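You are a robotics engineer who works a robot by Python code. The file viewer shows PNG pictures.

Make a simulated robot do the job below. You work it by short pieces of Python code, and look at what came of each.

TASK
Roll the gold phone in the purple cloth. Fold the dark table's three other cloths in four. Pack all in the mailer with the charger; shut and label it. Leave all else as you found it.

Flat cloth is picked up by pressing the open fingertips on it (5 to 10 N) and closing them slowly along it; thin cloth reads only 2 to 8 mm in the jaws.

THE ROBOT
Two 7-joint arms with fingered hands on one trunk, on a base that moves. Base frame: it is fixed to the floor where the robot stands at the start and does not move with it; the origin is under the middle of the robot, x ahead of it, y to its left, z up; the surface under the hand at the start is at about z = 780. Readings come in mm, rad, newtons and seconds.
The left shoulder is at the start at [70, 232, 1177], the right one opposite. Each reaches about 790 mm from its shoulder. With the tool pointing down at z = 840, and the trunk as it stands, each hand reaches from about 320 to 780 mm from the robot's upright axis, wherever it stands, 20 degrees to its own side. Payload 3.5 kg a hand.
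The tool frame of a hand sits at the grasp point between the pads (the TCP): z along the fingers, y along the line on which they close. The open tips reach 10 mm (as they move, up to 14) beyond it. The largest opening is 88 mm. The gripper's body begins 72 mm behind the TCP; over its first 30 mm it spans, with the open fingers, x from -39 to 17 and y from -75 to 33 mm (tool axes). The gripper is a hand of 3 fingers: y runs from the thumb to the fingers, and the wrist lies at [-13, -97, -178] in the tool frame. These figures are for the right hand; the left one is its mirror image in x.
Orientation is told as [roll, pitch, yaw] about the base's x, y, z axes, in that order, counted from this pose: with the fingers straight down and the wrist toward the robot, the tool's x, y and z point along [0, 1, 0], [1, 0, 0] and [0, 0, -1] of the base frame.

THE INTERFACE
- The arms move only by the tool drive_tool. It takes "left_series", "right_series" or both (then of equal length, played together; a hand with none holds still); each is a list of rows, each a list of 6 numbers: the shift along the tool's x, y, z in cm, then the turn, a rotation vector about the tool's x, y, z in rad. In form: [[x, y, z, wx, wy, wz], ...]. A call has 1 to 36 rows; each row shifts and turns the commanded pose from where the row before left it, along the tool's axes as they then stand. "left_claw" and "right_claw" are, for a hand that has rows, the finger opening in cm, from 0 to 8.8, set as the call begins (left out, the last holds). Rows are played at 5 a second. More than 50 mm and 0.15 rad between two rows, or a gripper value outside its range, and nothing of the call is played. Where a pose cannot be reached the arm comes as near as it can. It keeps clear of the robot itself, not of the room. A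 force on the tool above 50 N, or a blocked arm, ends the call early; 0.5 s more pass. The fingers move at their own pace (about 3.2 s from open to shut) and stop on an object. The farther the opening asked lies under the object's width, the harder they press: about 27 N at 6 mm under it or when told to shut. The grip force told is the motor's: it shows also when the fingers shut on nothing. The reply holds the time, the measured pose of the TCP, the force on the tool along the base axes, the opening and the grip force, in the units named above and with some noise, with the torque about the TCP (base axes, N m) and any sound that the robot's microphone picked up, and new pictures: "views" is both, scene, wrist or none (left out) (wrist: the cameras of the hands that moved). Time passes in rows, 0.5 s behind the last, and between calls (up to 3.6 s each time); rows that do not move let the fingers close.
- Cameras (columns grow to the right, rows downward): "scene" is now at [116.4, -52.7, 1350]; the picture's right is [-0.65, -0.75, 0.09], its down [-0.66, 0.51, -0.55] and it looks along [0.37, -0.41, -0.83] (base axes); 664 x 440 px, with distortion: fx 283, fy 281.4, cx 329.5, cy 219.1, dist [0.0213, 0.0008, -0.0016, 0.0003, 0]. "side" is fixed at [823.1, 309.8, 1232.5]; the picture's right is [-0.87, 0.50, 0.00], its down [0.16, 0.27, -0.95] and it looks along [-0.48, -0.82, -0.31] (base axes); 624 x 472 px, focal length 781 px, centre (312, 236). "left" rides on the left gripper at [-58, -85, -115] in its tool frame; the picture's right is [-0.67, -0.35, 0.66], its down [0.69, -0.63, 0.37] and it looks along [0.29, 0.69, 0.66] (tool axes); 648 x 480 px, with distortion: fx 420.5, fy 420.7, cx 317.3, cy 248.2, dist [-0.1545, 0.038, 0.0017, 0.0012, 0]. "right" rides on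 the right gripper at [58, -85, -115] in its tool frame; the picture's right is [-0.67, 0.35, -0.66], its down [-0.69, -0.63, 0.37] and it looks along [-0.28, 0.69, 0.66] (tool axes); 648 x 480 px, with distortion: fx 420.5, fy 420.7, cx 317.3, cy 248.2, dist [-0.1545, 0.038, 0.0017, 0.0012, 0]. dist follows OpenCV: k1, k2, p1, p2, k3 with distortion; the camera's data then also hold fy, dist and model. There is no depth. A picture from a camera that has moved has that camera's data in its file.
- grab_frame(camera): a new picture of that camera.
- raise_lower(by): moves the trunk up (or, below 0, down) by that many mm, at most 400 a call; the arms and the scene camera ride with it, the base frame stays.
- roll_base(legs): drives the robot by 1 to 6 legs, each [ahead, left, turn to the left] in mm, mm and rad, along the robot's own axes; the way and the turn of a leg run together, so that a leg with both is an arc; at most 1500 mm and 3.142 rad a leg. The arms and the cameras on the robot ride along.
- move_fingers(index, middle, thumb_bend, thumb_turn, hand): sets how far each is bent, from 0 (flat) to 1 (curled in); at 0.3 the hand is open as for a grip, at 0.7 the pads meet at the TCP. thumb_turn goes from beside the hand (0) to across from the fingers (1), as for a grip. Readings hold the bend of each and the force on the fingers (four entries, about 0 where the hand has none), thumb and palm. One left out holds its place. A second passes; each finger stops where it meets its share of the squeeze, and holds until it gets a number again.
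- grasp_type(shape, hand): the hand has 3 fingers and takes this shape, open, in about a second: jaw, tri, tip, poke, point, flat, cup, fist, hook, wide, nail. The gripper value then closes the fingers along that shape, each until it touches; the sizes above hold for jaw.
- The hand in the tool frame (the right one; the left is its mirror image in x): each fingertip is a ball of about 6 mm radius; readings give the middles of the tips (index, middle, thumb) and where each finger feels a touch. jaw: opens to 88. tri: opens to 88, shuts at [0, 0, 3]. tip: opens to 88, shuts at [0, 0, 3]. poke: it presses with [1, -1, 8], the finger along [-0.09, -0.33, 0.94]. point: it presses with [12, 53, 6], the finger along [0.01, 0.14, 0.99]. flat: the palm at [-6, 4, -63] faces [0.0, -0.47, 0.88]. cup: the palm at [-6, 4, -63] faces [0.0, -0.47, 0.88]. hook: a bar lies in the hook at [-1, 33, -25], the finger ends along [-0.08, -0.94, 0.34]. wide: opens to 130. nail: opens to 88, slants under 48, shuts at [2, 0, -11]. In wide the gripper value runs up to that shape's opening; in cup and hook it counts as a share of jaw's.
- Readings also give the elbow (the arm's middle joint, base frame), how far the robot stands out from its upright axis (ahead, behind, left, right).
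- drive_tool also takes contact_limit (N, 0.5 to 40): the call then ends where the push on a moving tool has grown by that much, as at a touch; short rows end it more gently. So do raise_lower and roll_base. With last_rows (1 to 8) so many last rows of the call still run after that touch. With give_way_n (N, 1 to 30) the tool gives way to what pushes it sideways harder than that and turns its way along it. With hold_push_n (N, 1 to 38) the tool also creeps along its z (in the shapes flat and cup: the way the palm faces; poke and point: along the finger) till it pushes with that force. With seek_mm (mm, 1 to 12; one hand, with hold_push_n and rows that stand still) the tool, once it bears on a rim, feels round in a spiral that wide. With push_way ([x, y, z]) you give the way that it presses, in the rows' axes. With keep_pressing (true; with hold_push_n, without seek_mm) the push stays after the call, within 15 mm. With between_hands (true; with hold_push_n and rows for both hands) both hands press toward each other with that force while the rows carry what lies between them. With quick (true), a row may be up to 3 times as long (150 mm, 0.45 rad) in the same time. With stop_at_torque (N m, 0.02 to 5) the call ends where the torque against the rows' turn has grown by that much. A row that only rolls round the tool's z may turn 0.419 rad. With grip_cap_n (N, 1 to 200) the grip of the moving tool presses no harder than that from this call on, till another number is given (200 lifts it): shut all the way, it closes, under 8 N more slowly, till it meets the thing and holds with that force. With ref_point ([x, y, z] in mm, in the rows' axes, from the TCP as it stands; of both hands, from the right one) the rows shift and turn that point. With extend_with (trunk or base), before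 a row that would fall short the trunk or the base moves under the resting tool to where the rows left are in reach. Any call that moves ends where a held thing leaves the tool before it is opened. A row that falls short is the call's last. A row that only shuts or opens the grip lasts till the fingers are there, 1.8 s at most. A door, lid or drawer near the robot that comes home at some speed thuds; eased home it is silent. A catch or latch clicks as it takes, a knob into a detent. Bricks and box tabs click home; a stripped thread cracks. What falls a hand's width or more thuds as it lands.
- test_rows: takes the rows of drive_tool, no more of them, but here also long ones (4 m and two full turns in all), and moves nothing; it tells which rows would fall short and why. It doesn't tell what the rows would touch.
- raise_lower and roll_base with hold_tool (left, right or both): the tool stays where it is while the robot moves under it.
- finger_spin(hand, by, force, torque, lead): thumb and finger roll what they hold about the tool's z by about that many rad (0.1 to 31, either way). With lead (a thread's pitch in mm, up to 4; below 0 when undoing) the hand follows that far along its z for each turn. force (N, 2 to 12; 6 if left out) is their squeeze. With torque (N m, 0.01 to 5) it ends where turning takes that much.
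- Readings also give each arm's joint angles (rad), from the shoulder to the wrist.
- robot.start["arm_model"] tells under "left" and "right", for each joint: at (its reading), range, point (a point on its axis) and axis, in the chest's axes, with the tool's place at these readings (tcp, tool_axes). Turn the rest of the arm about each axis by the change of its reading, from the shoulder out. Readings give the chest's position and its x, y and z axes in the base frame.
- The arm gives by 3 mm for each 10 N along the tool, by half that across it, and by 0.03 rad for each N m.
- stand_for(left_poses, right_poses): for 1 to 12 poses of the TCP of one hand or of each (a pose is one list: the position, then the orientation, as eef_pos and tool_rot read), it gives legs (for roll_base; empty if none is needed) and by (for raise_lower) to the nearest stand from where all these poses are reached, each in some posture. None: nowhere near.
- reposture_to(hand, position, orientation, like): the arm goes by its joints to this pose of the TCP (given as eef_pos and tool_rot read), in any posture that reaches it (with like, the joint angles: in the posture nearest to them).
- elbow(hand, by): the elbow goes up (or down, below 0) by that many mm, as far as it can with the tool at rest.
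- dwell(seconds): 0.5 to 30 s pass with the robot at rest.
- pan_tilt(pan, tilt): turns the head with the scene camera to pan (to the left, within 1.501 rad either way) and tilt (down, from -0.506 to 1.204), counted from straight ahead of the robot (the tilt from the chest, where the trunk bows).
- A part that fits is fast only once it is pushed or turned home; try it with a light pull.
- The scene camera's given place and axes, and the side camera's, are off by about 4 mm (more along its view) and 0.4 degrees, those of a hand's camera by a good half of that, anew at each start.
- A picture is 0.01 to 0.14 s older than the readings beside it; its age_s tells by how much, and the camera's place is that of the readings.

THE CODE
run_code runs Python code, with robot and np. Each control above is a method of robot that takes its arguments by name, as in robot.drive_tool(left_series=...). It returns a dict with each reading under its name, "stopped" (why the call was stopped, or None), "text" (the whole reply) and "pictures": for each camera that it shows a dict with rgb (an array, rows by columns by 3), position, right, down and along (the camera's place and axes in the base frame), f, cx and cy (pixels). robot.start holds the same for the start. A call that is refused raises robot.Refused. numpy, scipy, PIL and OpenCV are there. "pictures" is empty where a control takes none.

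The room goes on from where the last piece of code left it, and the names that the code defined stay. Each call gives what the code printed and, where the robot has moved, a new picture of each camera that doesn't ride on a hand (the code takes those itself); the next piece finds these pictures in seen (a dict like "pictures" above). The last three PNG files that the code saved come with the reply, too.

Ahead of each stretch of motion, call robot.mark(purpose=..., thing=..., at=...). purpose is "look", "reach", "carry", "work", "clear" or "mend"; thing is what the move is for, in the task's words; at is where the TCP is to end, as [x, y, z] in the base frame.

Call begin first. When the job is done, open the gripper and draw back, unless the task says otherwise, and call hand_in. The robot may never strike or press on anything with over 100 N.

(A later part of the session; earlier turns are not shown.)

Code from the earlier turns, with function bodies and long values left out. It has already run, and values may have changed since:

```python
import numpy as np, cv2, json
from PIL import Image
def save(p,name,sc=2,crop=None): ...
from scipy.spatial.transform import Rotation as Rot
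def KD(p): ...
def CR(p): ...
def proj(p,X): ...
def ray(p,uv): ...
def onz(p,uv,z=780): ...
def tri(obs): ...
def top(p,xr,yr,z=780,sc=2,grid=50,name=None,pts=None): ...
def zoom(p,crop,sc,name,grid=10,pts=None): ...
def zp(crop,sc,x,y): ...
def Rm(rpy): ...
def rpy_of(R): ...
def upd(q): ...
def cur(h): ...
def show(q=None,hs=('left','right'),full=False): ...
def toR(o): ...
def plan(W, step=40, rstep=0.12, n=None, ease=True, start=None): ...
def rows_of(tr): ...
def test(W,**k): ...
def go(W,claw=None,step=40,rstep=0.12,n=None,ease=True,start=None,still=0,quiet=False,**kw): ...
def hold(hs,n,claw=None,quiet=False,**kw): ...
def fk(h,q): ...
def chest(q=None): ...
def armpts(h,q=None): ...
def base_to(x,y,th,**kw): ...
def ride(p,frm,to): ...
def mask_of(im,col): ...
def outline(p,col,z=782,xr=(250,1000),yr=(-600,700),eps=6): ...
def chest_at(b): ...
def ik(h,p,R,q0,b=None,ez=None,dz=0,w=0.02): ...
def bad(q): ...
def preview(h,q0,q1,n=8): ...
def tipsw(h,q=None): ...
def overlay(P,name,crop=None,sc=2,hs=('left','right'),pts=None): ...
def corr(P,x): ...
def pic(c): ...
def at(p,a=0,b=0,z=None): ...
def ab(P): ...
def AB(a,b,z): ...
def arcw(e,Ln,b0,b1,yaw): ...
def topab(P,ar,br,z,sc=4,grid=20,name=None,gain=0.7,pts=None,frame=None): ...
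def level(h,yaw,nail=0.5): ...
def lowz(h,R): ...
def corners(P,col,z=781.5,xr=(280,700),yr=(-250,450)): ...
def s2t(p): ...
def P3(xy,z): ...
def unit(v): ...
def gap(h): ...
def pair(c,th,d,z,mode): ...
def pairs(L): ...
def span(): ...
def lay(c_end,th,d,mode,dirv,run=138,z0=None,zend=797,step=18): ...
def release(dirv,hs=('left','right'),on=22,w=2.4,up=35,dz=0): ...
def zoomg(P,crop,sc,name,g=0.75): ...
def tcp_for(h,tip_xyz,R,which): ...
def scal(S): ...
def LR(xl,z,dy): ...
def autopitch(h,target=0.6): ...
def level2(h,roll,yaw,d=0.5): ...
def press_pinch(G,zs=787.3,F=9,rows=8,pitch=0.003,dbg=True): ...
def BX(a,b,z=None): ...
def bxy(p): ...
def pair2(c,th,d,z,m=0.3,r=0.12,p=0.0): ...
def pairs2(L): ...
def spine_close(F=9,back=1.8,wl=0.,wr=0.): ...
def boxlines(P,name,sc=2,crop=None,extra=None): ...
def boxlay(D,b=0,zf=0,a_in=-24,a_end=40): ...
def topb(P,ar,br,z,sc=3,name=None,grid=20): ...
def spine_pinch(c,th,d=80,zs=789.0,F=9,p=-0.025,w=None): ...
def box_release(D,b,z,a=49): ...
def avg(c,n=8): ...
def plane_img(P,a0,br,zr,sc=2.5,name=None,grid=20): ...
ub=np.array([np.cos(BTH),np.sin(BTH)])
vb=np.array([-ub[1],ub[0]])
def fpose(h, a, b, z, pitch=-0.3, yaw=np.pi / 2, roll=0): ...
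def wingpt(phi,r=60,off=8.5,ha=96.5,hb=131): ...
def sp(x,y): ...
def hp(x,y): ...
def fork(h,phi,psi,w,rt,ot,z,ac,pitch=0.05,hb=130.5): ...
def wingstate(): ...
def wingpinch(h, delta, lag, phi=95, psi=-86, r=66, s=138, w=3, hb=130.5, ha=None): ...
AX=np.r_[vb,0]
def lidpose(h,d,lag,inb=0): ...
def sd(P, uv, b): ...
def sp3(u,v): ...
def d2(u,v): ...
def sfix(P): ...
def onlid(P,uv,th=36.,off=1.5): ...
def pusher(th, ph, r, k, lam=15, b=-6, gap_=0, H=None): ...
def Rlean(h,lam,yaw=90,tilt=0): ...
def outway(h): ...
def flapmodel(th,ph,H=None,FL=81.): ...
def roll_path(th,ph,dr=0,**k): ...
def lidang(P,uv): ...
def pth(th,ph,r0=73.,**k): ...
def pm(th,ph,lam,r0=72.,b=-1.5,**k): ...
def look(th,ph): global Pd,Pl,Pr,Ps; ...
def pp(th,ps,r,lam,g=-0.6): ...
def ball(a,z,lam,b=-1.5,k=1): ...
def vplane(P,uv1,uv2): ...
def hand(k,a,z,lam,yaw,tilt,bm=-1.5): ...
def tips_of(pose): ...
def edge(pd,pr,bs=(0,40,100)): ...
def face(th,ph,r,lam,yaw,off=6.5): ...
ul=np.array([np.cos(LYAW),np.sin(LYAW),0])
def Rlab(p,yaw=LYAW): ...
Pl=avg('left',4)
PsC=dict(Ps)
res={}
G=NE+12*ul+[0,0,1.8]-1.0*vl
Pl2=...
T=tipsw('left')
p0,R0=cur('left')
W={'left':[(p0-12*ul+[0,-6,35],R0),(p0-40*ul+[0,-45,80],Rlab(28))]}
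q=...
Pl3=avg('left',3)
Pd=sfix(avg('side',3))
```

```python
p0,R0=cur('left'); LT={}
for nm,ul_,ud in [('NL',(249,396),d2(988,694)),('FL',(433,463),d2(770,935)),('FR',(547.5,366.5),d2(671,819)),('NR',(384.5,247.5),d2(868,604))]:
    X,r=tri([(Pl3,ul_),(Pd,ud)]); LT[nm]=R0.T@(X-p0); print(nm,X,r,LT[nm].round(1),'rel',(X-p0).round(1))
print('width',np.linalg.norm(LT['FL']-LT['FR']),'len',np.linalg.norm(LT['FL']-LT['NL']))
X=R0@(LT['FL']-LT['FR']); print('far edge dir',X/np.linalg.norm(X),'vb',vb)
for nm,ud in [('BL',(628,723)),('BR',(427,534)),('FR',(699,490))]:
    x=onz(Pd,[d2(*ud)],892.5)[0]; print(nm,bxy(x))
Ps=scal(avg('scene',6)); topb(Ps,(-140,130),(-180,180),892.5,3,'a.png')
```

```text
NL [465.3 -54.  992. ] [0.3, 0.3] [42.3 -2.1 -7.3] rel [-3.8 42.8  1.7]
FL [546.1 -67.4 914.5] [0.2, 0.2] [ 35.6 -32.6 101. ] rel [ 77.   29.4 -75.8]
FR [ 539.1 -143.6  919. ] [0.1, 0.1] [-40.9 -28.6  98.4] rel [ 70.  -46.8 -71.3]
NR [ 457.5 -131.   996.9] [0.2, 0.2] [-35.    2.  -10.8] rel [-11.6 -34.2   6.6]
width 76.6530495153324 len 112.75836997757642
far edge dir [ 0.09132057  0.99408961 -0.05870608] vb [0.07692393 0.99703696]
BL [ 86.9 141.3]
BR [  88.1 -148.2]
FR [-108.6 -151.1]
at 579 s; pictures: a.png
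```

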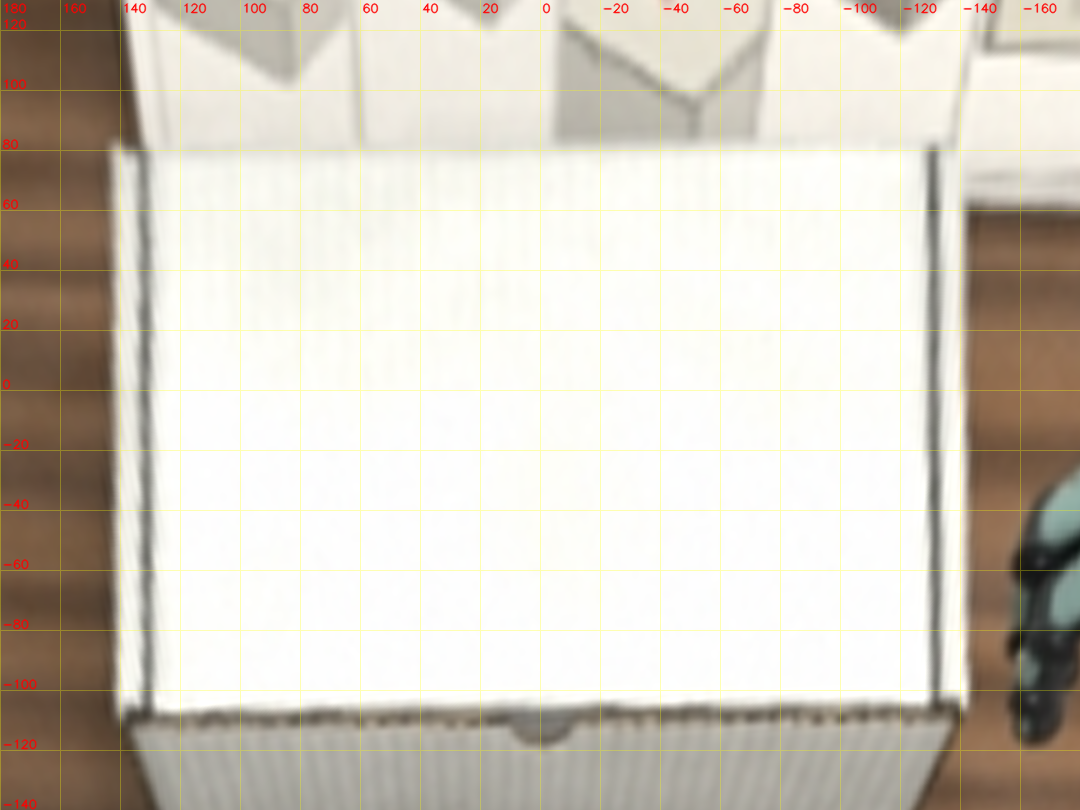

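```python
b_t=bxy(p0)[1]; a_t=bxy(p0)[0]
zoom(Pd,(420,230,624,390),6,'a.png',pts=[p0]+list(tipsw('left')))
for uv in [(482,335),(492,332),(503,331),(510,329),(516,321),(528,310),(540,302),(580,326),(600,335)]:
    a,z=sd(Pd,uv,b_t); print(uv,round(a-a_t,1),round(z-p0[2],1))
print('kink',np.array(sd(Pd,d2(907,766),b_t+40))-[a_t,p0[2]])
```

```text
(482, 335) -30.2 -11.6
(492, 332) -39.6 -11.0
(503, 331) -50.3 -12.3
(510, 329) -57.0 -12.0
(516, 321) -62.3 -6.2
(528, 310) -73.3 1.0
(540, 302) -84.7 5.7
(580, 326) -130.0 -23.8
(600, 335) -153.9 -36.7
kink [ 24.1 -20. ]
at 579 s; pictures: a.png
```

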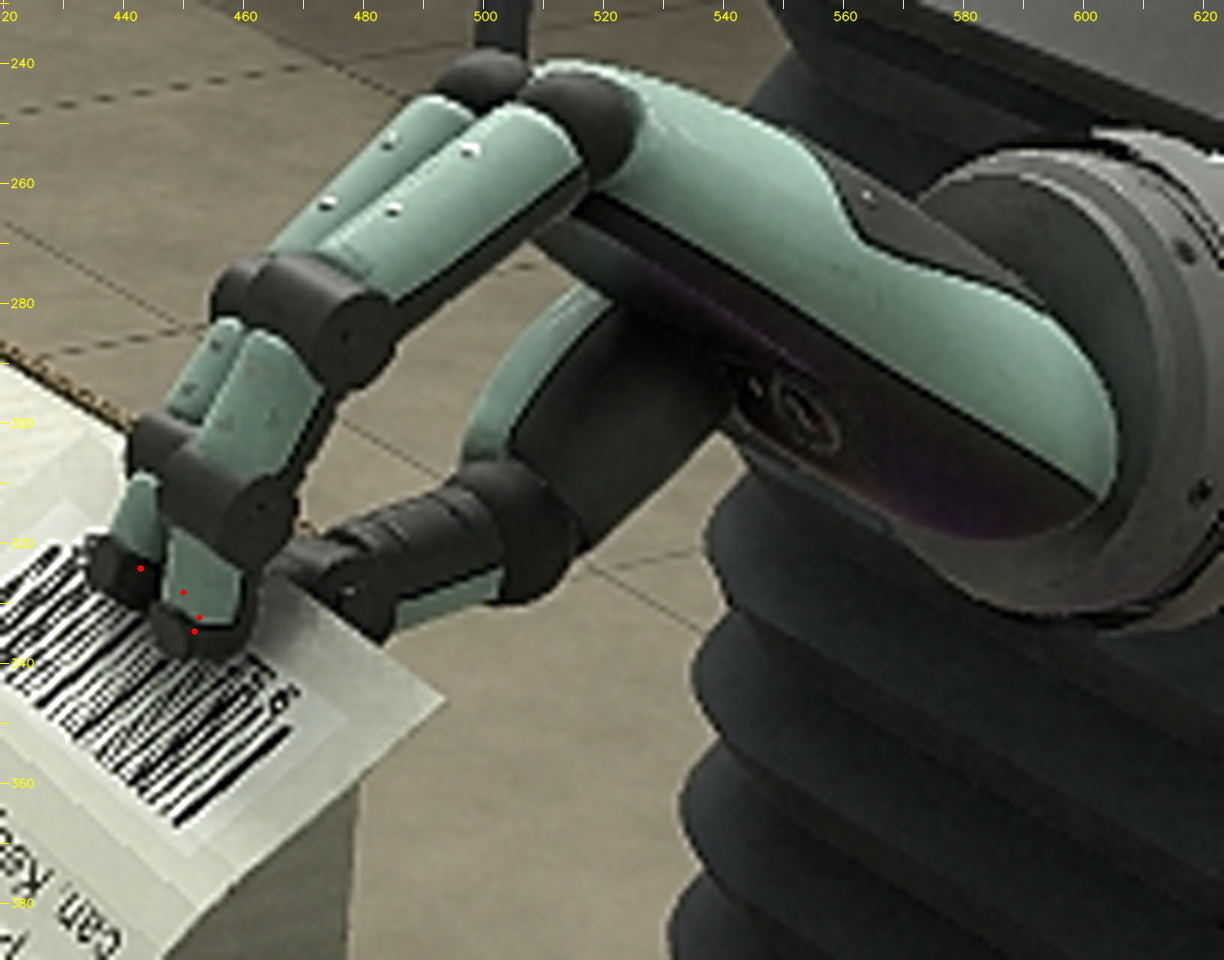

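```python
p0,R0=cur('left')
e=R0@(LT['FL']-LT['FR']+LT['NL']-LT['NR']); e/=np.linalg.norm(e)
ax=np.cross(e,AX); RL=Rot.from_rotvec(ax/np.linalg.norm(ax)*np.arcsin(np.linalg.norm(ax))).as_matrix()@R0
FE=RL@(LT['FL']+LT['FR'])/2; NEc=RL@(LT['NL']+LT['NR'])/2
print(rpy_of(RL).round(3),'far edge',FE@np.r_[ub,0],FE@AX,FE[2],'near',NEc@np.r_[ub,0],NEc@AX,NEc[2])
LIDZ=892.5; bL=-1-(FE@AX+NEc@AX)/2
TD=BX(49-FE@np.r_[ub,0],bL,LIDZ-FE[2]); print(bxy(TD),TD[2])
RPz=Rlean('right',-4,90,0)
WL=[(BX(20,170,995),None),(BX(-22,40,990),RL),(TD+[0,0,5],RL)]
WRr=[(BX(-110,-150,990),Rlean('right',0,78)),(BX(-20,-135,975),Rlean('right',-3,86)),(BX(12,-110,960),RPz)]
WL2=[(TD,RL),(BX(-41,bL,LIDZ+52),RL),(BX(-47.5,bL,LIDZ+34),RL),(BX(-50,bL,LIDZ+20),RL)]
WR2=[(BX(12,-100,958),RPz),(BX(14,-70,950),RPz),(BX(14,-25,938),RPz),(BX(14,-1,915),RPz)]
t=test({'left':WL+WL2,'right':WRr+WR2},step=32)
if 'every row' in t['text']:
    robot.mark(purpose='carry',thing="label",at=[float(x) for x in WL2[-1][0]])
    q=go({'left':WL,'right':WRr},step=28,quiet=True); show(full=True)
    Pl3=avg('left',3); Pd=sfix(avg('side',4))
    tg=[BX(a,b,LIDZ) for a in (49,-65) for b in (-39,37)]
    zoom(Pl3,(200,100,648,480),2.5,'a.png',grid=20,pts=tg)
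    zoom(Pd,(200,130,520,400),4,'b.png',pts=tg)
```

```text
[ 0.139 -1.082 -0.19 ] far edge 73.95266865771325 2.894487678339809 -73.55383905332488 near -8.075230061441772 3.2800907911802777 4.36281604659216
[-25.   -4.1] 966.0538390533249
17 rows: every row is in reach
left fingertips at the last pose, as now bent (base frame): [[342.0, -407.0, 913.0], [344.0, -393.0, 912.0], [338.0, -401.0, 906.0]]
right fingertips at the last pose, as now bent (base frame): [[402.0, -377.0, 910.0], [415.0, -378.0, 909.0], [403.0, -430.0, 911.0]]
t 583.2 stopped: None base [-192.9, -344.8, -0.093] out [680.0, 240.0, 300.0, 360.0]
  left [365.2, -402.8, 969.6] [0.141, -1.08, -0.194] F [1.1, 1.5, 2.2] w 0.6 gf 9.2 ff [3.7, 2.6, 0.0, 0.0, 7.0, 0.0] elb [-23.0, -176.0, 875.0]
     tips [[-5.1, 3.1, 3.2], [8.5, 2.4, 2.8], [-0.7, -6.6, 0.5]] q [0.412, -0.099, -0.583, 1.74, -1.023, -0.895, 1.271]
  right [394.0, -512.5, 959.1] [0.075, -0.002, 1.496] F [-0.4, -1.4, 0.3] w 38.8 gf 0.2 ff [0.0, 0.1, 0.0, 0.0, 0.0, 0.1] elb [134.0, -659.0, 1072.0]
     tips [[4.8, 25.5, 4.0], [-9.3, 25.9, 3.8], [0.3, -26.8, 3.2]] q [1.25, 0.421, -0.326, 0.892, 2.026, -2.086, -0.38]
  >> left joints allow a turn about the tool's z of: [6.283, 0.0]
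  >> right joints allow a turn about the tool's z of: [2.618, -0.349]
  >> stops so far: 1
at 583 s; pictures: scene, side, a.png, b.png
```

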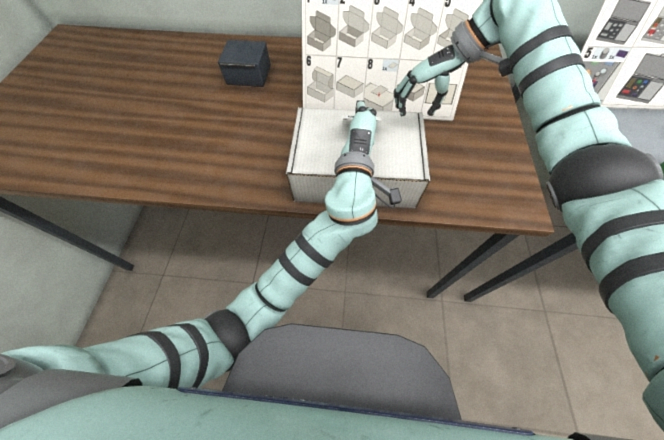

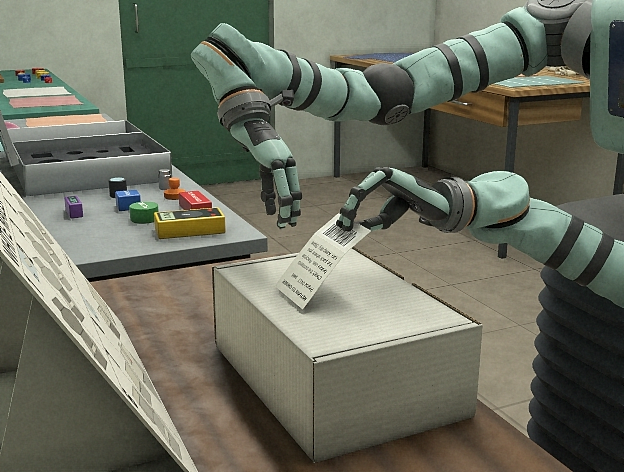

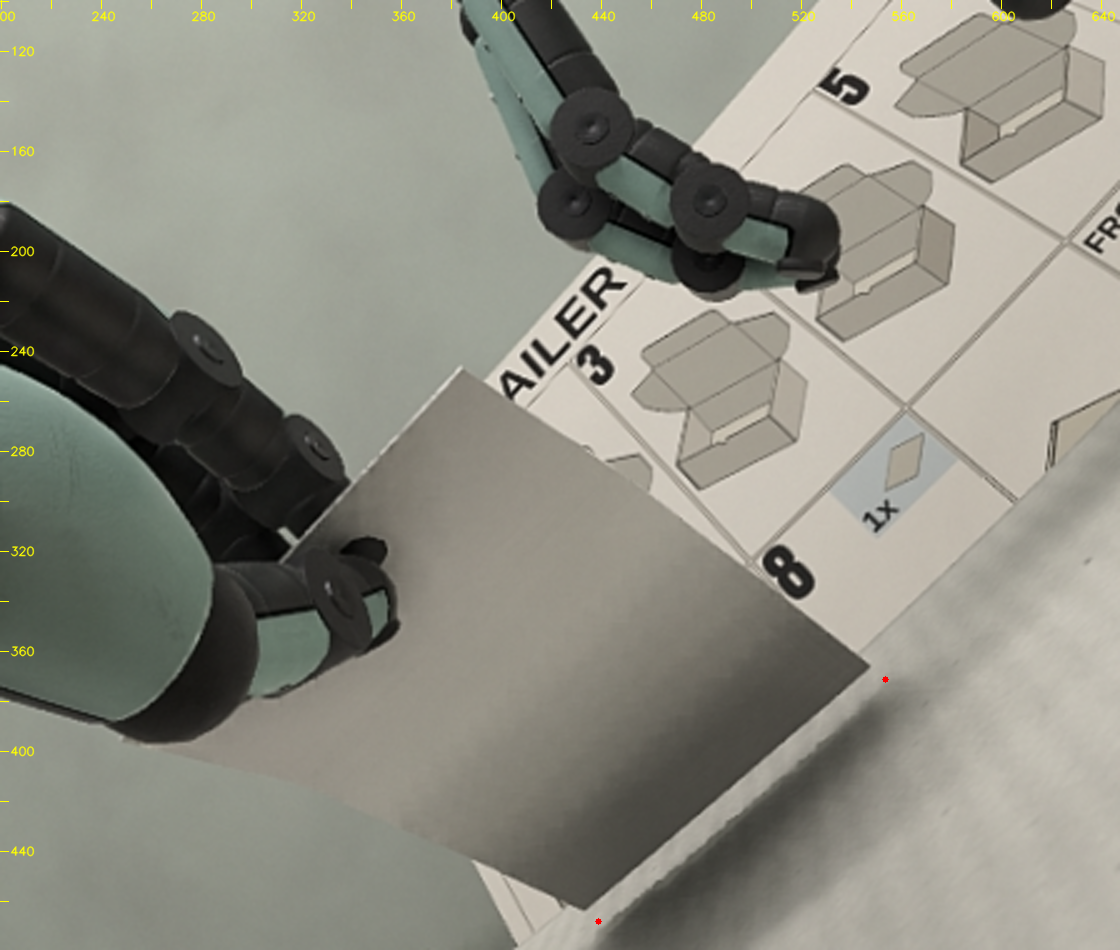

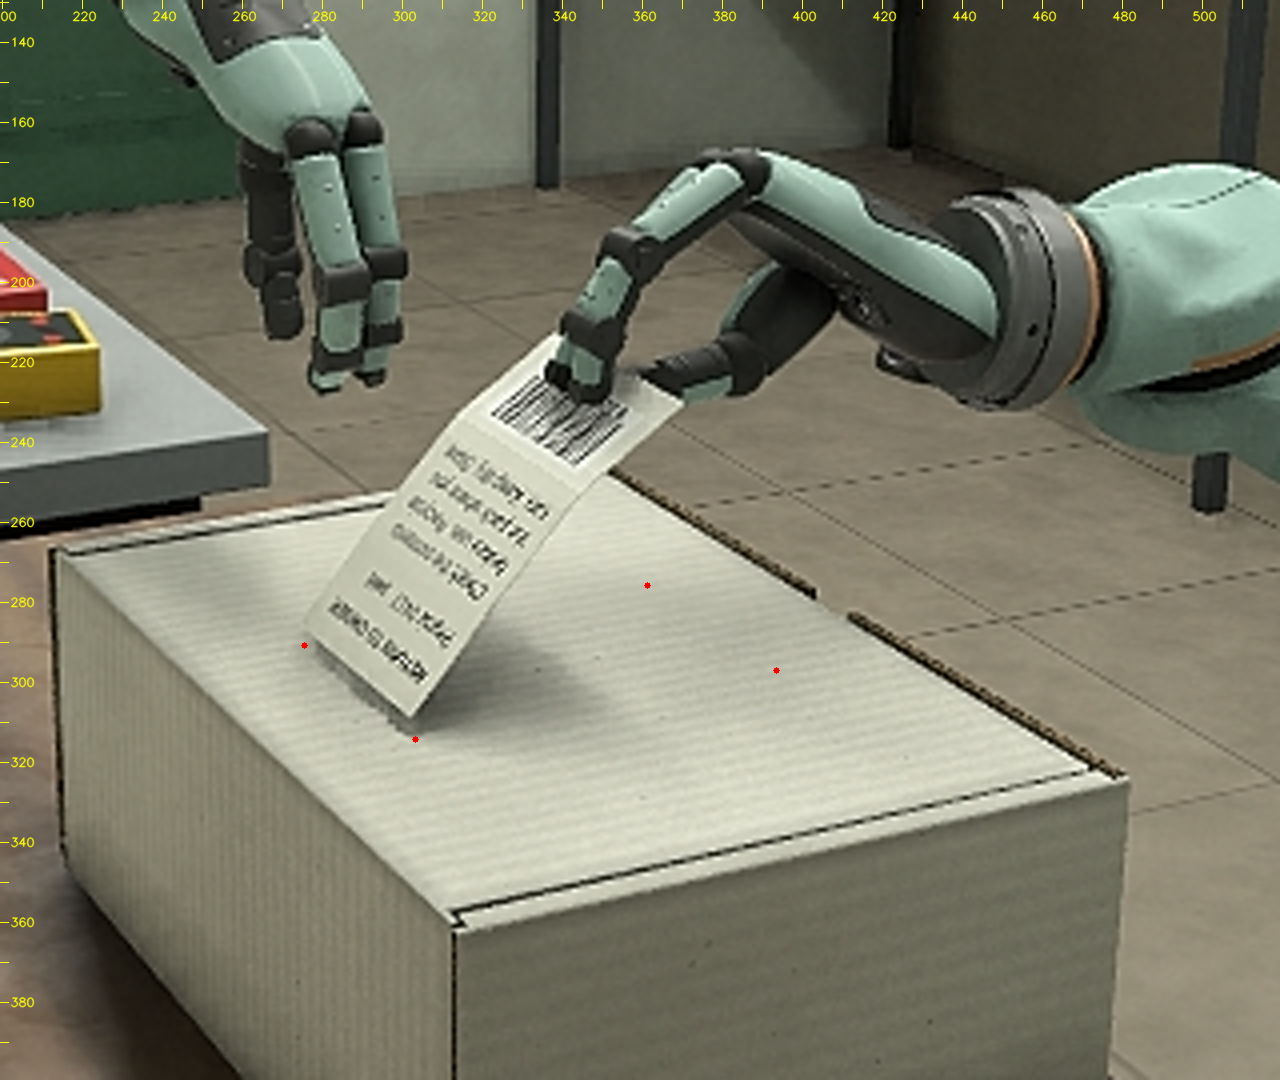

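```python
WL2=[(TD+[0,0,0.5],RL),(BX(-41.5,bL,LIDZ+52),RL),(BX(-48.3,bL,LIDZ+34),RL),(BX(-50.3,bL,LIDZ+20),RL)]
WR2=[(BX(13,-104,958),RPz),(BX(16,-72,950),RPz),(BX(17,-28,938),RPz),(BX(17,-1,914),RPz)]
robot.mark(purpose='carry',thing="label",at=[float(x) for x in WL2[-1][0]])
q=go({'left':WL2,'right':WR2},step=11,quiet=True); show(full=True)
Pl3=avg('left',3); Pd=sfix(avg('side',4)); Pr=avg('right',3)
zoom(Pr,(0,100,648,480),2,'a.png',grid=50,pts=tg)
zoom(Pd,(200,150,520,400),4,'b.png',pts=tg)
zoom(Pl3,(200,100,648,480),2.5,'c.png',grid=20,pts=tg)
```

```text
t 587.2 stopped: None base [-192.9, -344.8, -0.093] out [680.0, 240.0, 300.0, 300.0]
  left [338.4, -401.4, 912.8] [0.14, -1.079, -0.192] F [2.0, 3.2, 3.0] w 0.0 gf 9.1 ff [4.1, 2.1, 0.0, 0.1, 6.9, 0.0] elb [-32.0, -145.0, 867.0]
     tips [[-3.8, 2.7, 2.9], [10.3, 2.2, 2.6], [0.6, -6.0, 1.2]] q [0.363, 0.003, -0.731, 1.676, -1.133, -1.009, 1.567]
  right [406.3, -403.7, 913.8] [0.066, 0.007, 1.487] F [-0.2, 1.0, 1.7] w 38.8 gf 0.0 ff [0.1, 0.0, 0.0, 0.0, 0.1, 0.1] elb [144.0, -582.0, 1076.0]
     tips [[4.8, 25.5, 4.0], [-9.3, 25.9, 3.8], [0.3, -26.8, 3.2]] q [1.333, 0.18, -0.386, 0.654, 1.773, -1.796, -0.543]
  >> left joints allow a turn about the tool's z of: [4.538, -0.175]
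  >> right joints allow a turn about the tool's z of: [2.618, 0.0]
  >> stops so far: 1
at 587 s; pictures: scene, side, a.png, b.png, c.png
```

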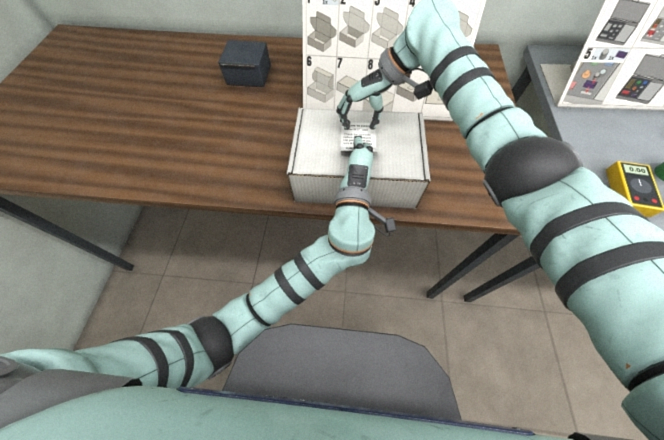

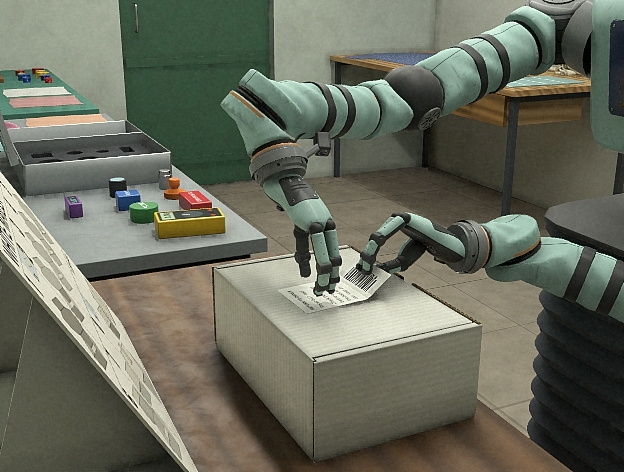

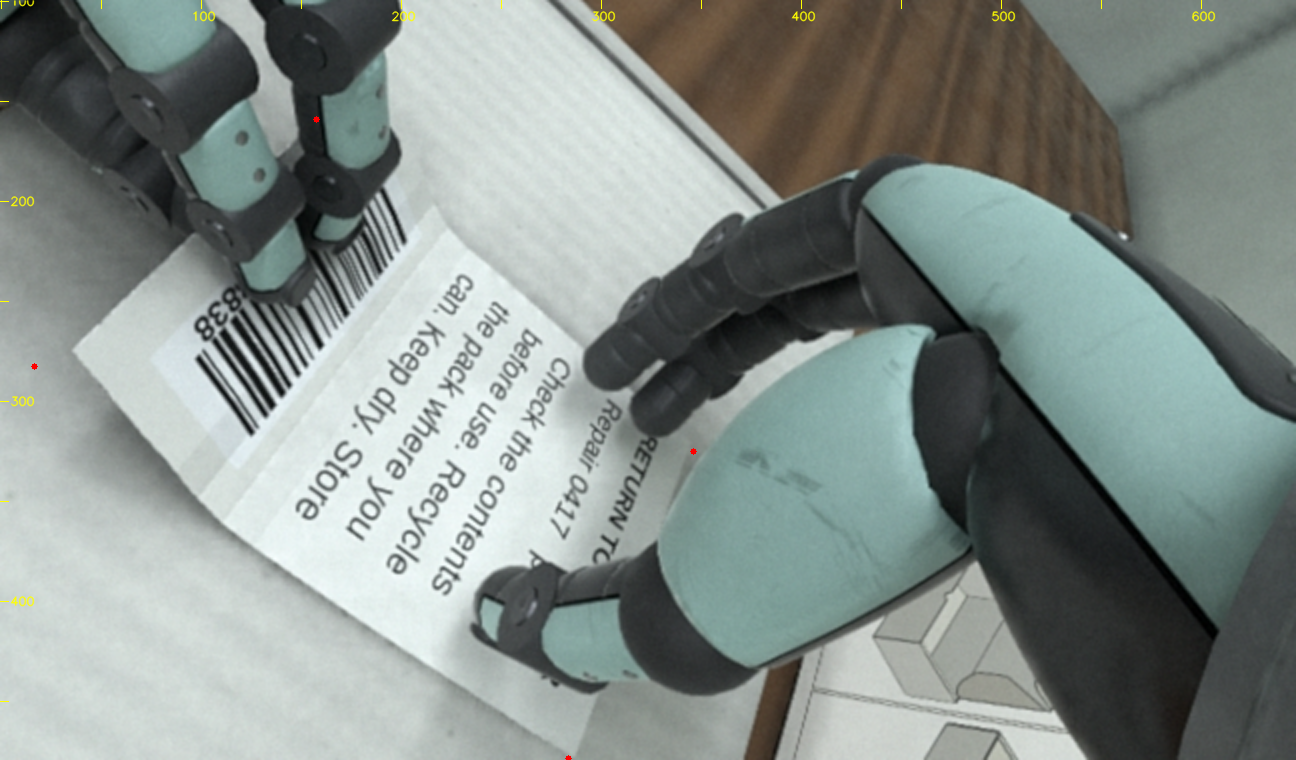

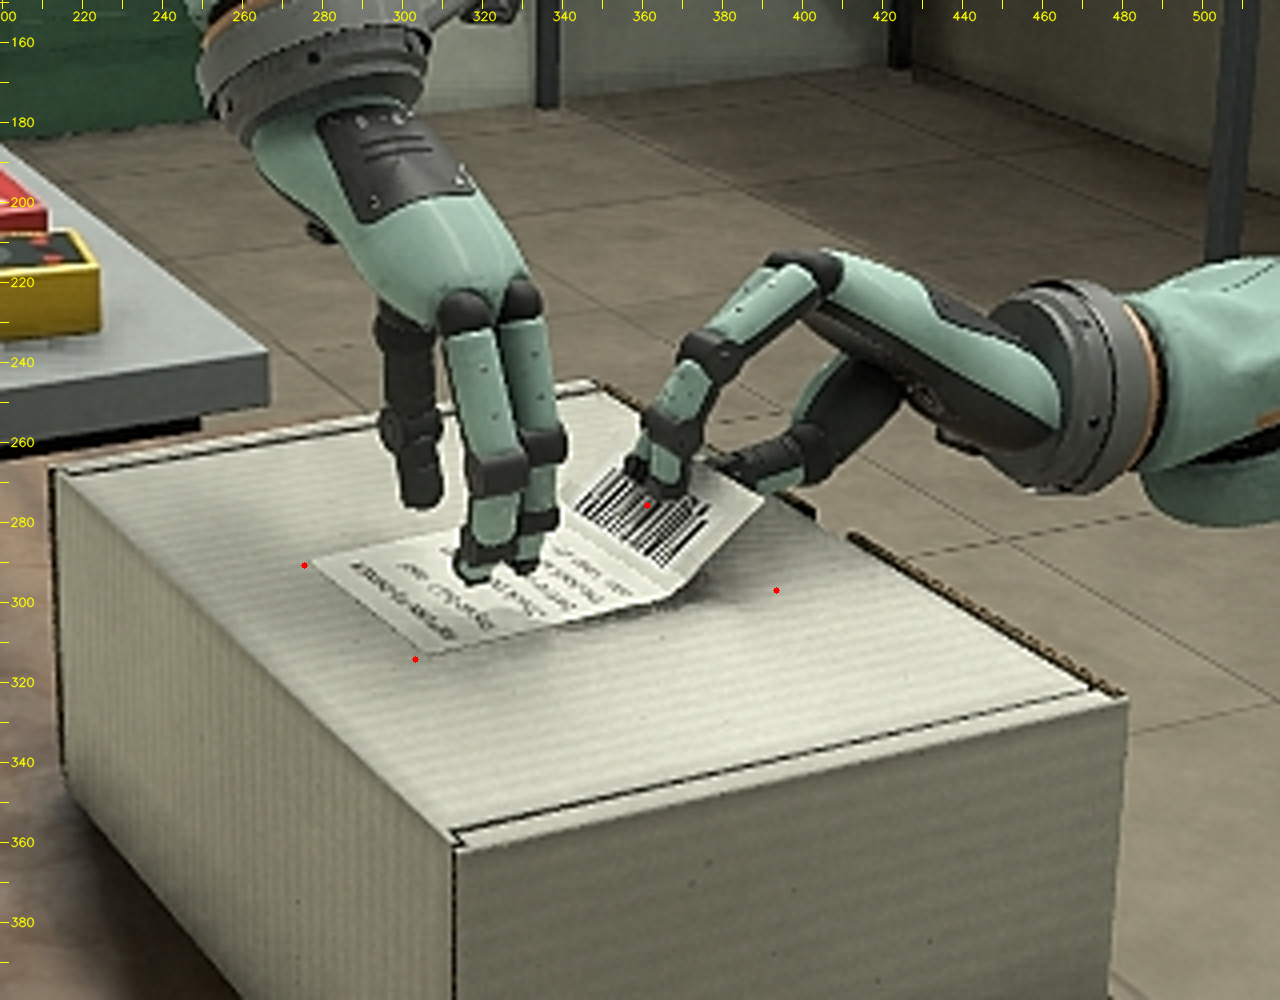

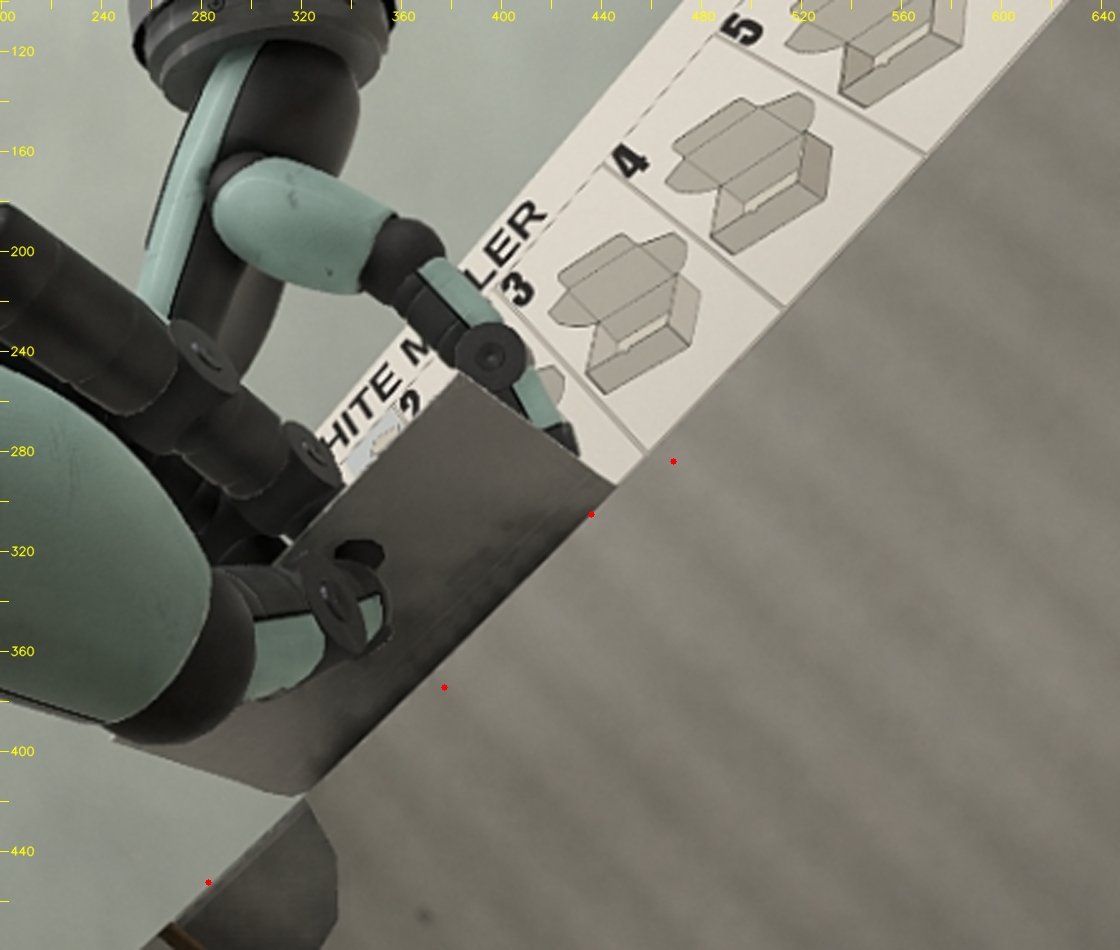

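```python
RP0=Rlean('right',-1,90,0)
W={'right':[(BX(17,-1,904),RP0),(BX(17,-1,900.3),RP0)]}
robot.mark(purpose='work',thing="label",at=[float(x) for x in W['right'][-1][0]])
q=go(W,step=4,quiet=True,contact_limit=7,still=2); show(full=True); print(q.get('right_touch'))
T=tipsw('right'); print([(bxy(t_),t_[2].round(1)) for t_ in T])
Pd=sfix(avg('side',4)); zoom(Pd,(200,200,520,400),4,'b.png',pts=tg)
```

```text
t 588.9 stopped: None base [-192.9, -344.8, -0.093] out [680.0, 240.0, 300.0, 300.0]
  left [338.9, -401.7, 912.5] [0.14, -1.079, -0.194] F [3.5, 3.6, 0.4] w 0.0 gf 8.8 ff [4.3, 2.3, 0.0, 0.1, 6.4, 0.0] elb [-32.0, -145.0, 868.0]
     tips [[-5.3, 3.2, 3.2], [8.8, 2.0, 2.8], [0.7, -5.9, 1.8]] q [0.365, 0.003, -0.731, 1.674, -1.134, -1.007, 1.569]
  right [405.3, -403.4, 900.7] [0.021, -0.005, 1.496] F [0.9, -0.3, 3.6] w 40.2 gf 0.0 ff [2.1, 0.0, 0.1, 0.0, 0.2, 0.1] elb [138.0, -589.0, 1059.0]
     tips [[4.8, 25.5, 4.0], [-8.5, 25.9, 2.3], [-0.4, -26.9, 1.7]] q [1.274, 0.188, -0.393, 0.737, 1.735, -1.749, -0.571]
  >> right joints allow a turn about the tool's z of: [2.793, -0.175]
  >> stops so far: 1
[[8.0, 28.4, 10.1], None, None]
[(array([11.6, 24.7]), np.float64(896.9)), (array([24.9, 25.1]), np.float64(898.4)), (array([ 17. , -27.7]), np.float64(898.9))]
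at 589 s; pictures: scene, side, b.png
```

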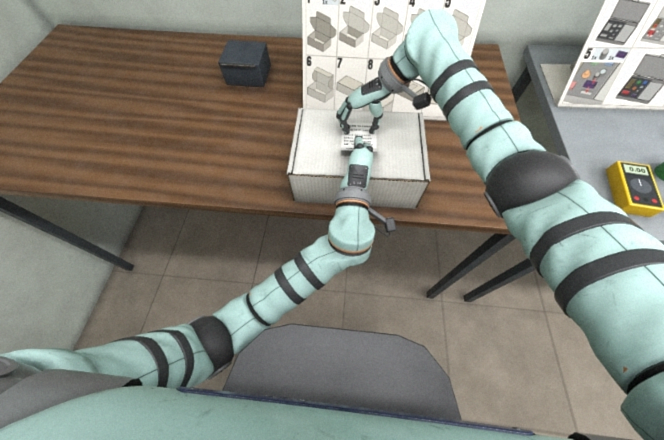

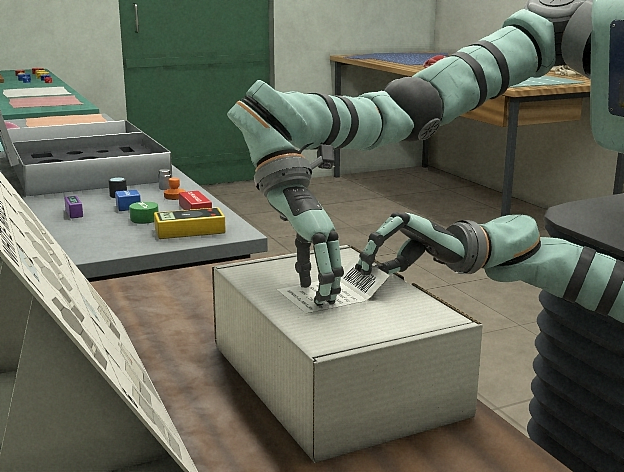

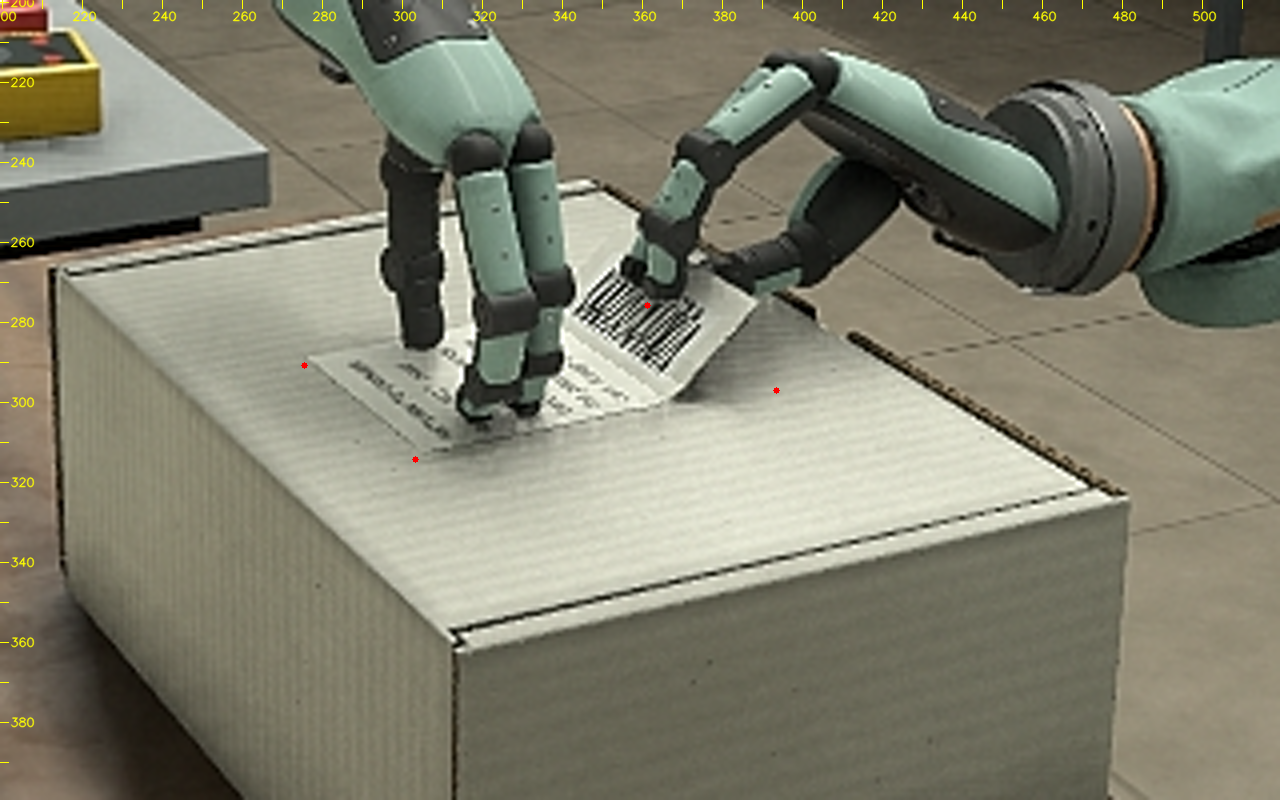

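```python
p0,R0=cur('left'); U=np.r_[ub,0]
W1={'left':[(p0-3*U+[0,0,4.5],R0)]}
W2={'left':[(p0-24*U+[0,0,5],R0),(p0-48*U+12*AX+[0,0,16],R0),(p0-62*U+110*AX+[0,0,55],Rlab(36)),(p0-62*U+215*AX+[0,0,75],Rlab(44))]}
t=test({'left':W1['left']+W2['left']},step=22)
if 'every row' in t['text']:
    robot.mark(purpose='clear',thing="label",at=[float(x) for x in W2['left'][-1][0]])
    q=go(W1,n=3,ease=False,claw={'left':2.0},quiet=True); show(hs=('left',),full=True)
    Pa=sfix(pic('side'))
    if q['left_grip_width']>12:
        q=go({'left':W2['left'][:2]},step=10,quiet=True); show(full=True)
    Pd=sfix(avg('side',4)); zoom(Pa,(260,200,480,350),4,'a.png',pts=tg); zoom(Pd,(200,200,520,400),4,'b.png',pts=tg)
    zoom(avg('right',3),(0,100,648,480),2,'c.png',grid=50,pts=tg)
```

```text
15 rows: every row is in reach
left fingertips at the last pose, as now bent (base frame): [[295.0, -188.0, 987.0], [296.0, -174.0, 986.0], [289.0, -182.0, 981.0]]
t 590.0 stopped: None base [-192.9, -344.8, -0.093] out [680.0, 240.0, 300.0, 300.0]
  left [335.8, -402.1, 917.8] [0.14, -1.08, -0.194] F [4.8, 2.3, 0.2] w 19.0 gf 0.0 ff [0.0, 0.1, 0.1, 0.0, 0.7, 0.1] elb [-34.0, -146.0, 867.0]
     tips [[-4.2, 13.2, 2.6], [9.1, 13.8, 3.3], [1.6, -19.1, 1.8]] q [0.358, 0.002, -0.731, 1.695, -1.124, -1.011, 1.545]
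  >> left joints allow a turn about the tool's z of: [4.538, -0.175]
  >> stops so far: 1
t 591.5 stopped: None base [-192.9, -344.8, -0.093] out [680.0, 240.0, 310.0, 300.0]
  left [291.3, -385.8, 927.9] [0.14, -1.079, -0.194] F [2.7, 2.0, 2.3] w 19.8 gf 0.1 ff [0.0, 0.0, 0.1, 0.0, 0.1, 0.0] elb [-70.0, -129.0, 858.0]
     tips [[-5.0, 16.8, 2.4], [7.9, 15.9, 2.7], [0.6, -16.7, 2.8]] q [0.232, 0.037, -0.789, 1.878, -1.119, -1.035, 1.463]
  right [405.0, -403.5, 900.9] [0.021, -0.005, 1.494] F [0.5, -0.3, 4.1] w 40.2 gf 0.0 ff [0.0, 2.1, 0.0, 0.1, 0.0, 0.1] elb [138.0, -589.0, 1059.0]
     tips [[5.3, 26.0, 2.6], [-8.6, 26.5, 4.5], [-0.4, -26.9, 1.7]] q [1.274, 0.188, -0.393, 0.733, 1.735, -1.749, -0.572]
  >> left joints allow a turn about the tool's z of: [4.887, -0.175]
  >> stops so far: 1
at 592 s; pictures: scene, side, a.png, b.png, c.png
```

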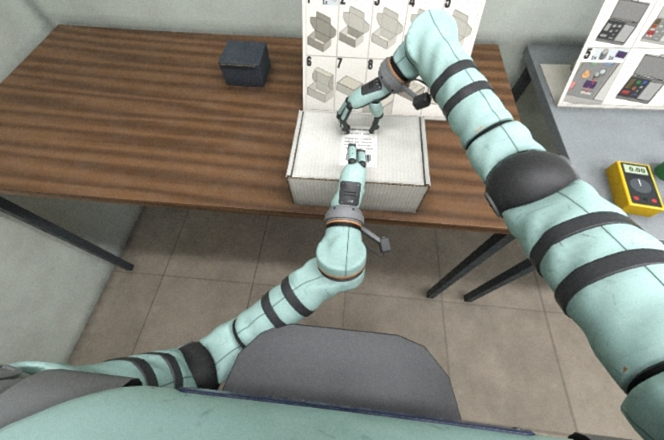

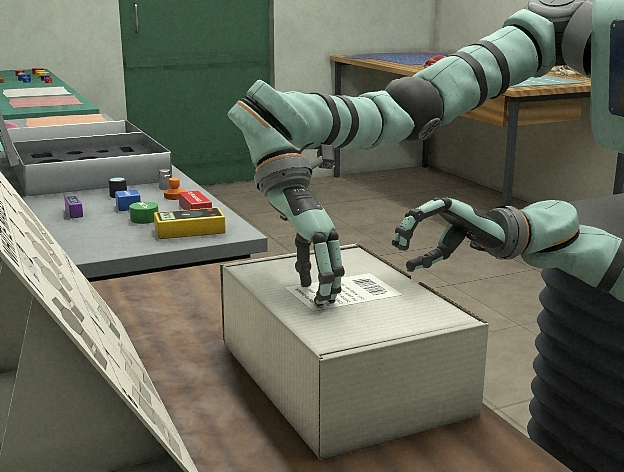

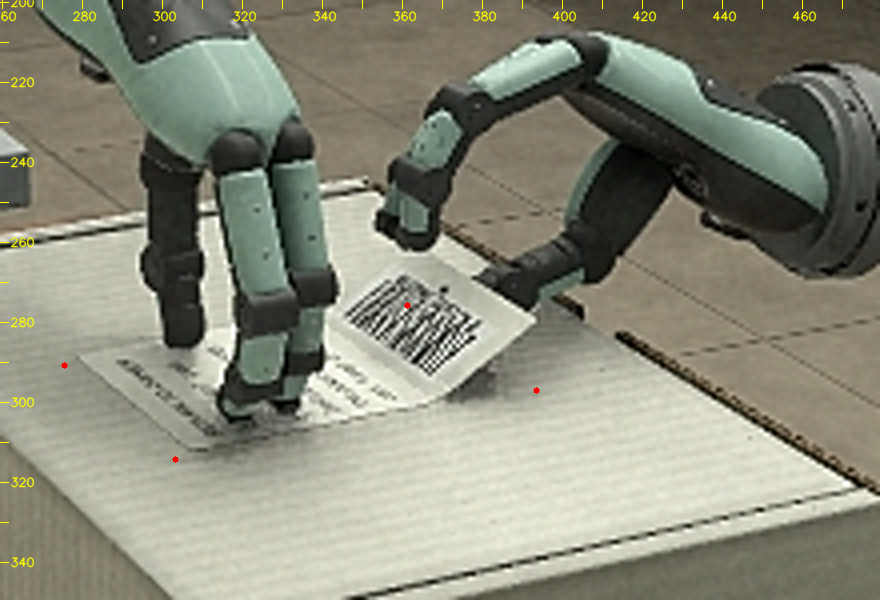

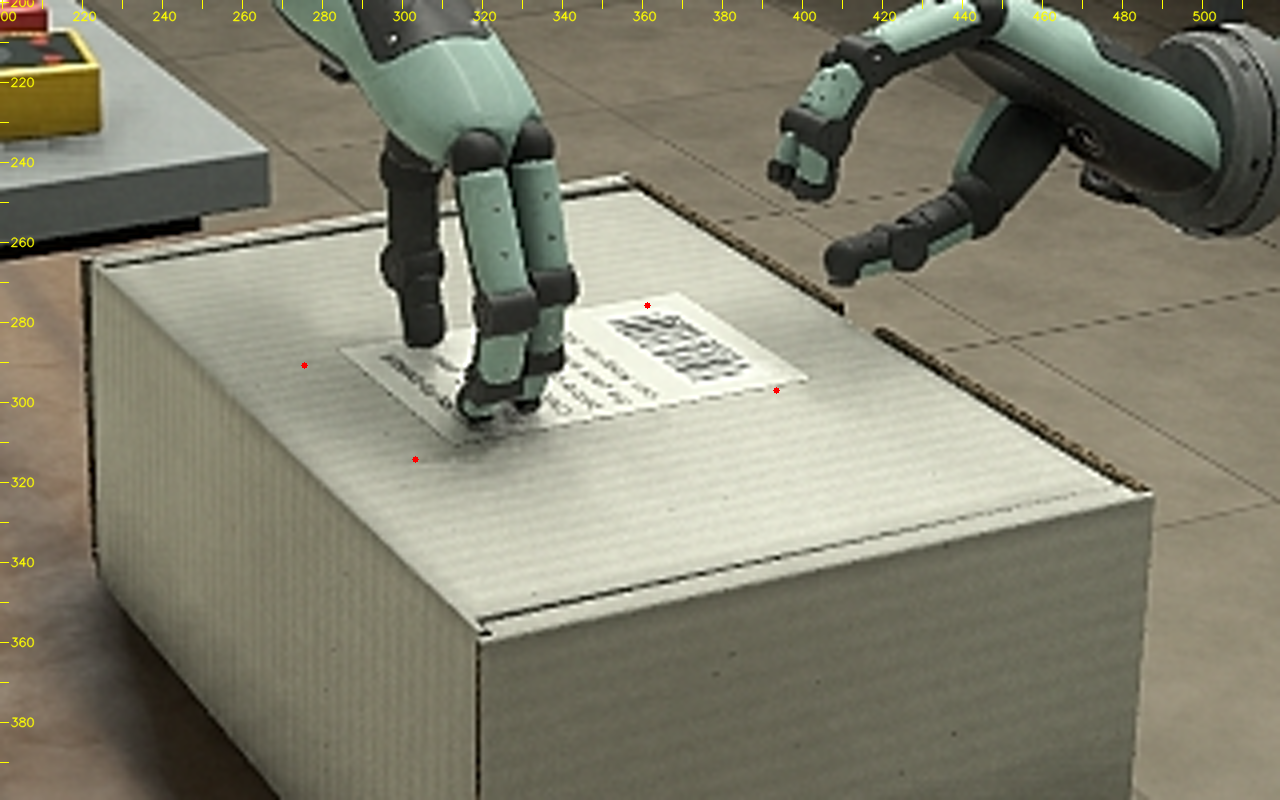

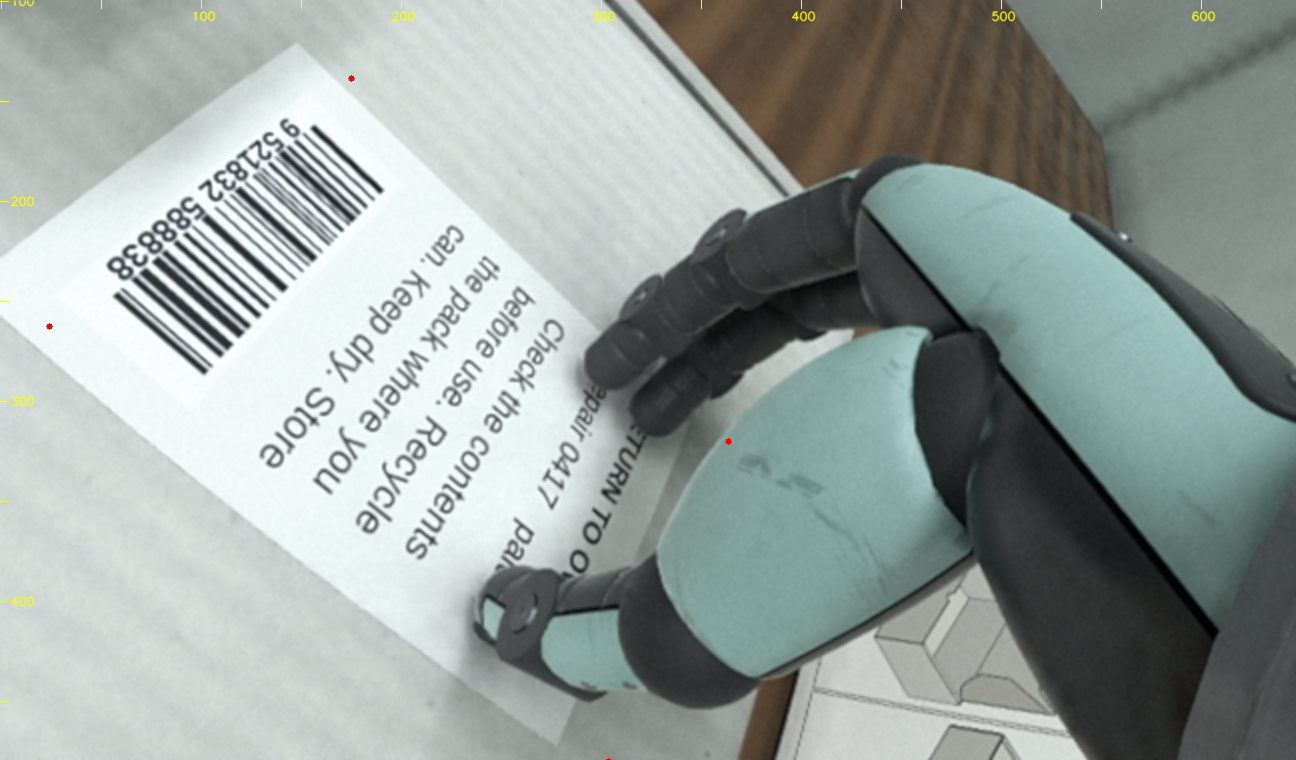

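```python
P0=sfix(robot.start['pictures']['side'])
Image.fromarray(np.hstack([cv2.resize(P0['rgb'][220:472,190:510],None,fx=2,fy=2,interpolation=cv2.INTER_CUBIC),cv2.resize(Pd['rgb'][220:472,190:510],None,fx=2,fy=2,interpolation=cv2.INTER_CUBIC)])).save('a.png')
for nm,uv in [('BL',(319.5,359.5)),('BR',(220,264)),('FL',(488,322.5)),('FR',(356,243)),('lab FL',(313,310.5)),('lab FR',(284,286.5)),('lab NL',(401,294)),('lab NR',(368.5,272.3))]:
    print(nm,bxy(onz(Pd,[uv],892.5)[0]))
Pr=avg('right',3); print([bxy(x) for x in onz(Pr,[(148,121),(277.5,472)],892.8)])
```

```text
BL [ 80.4 140.4]
BR [  77.  -154.2]
FL [-118.   140.6]
FR [-120.6 -153.8]
lab FL [34.9 31.8]
lab FR [ 34.8 -47.3]
lab NL [-77.5  32.6]
lab NR [-79.1 -45.8]
[array([-76.8,  33.3]), array([ 37.5, -41.9])]
at 592 s; pictures: a.png
```

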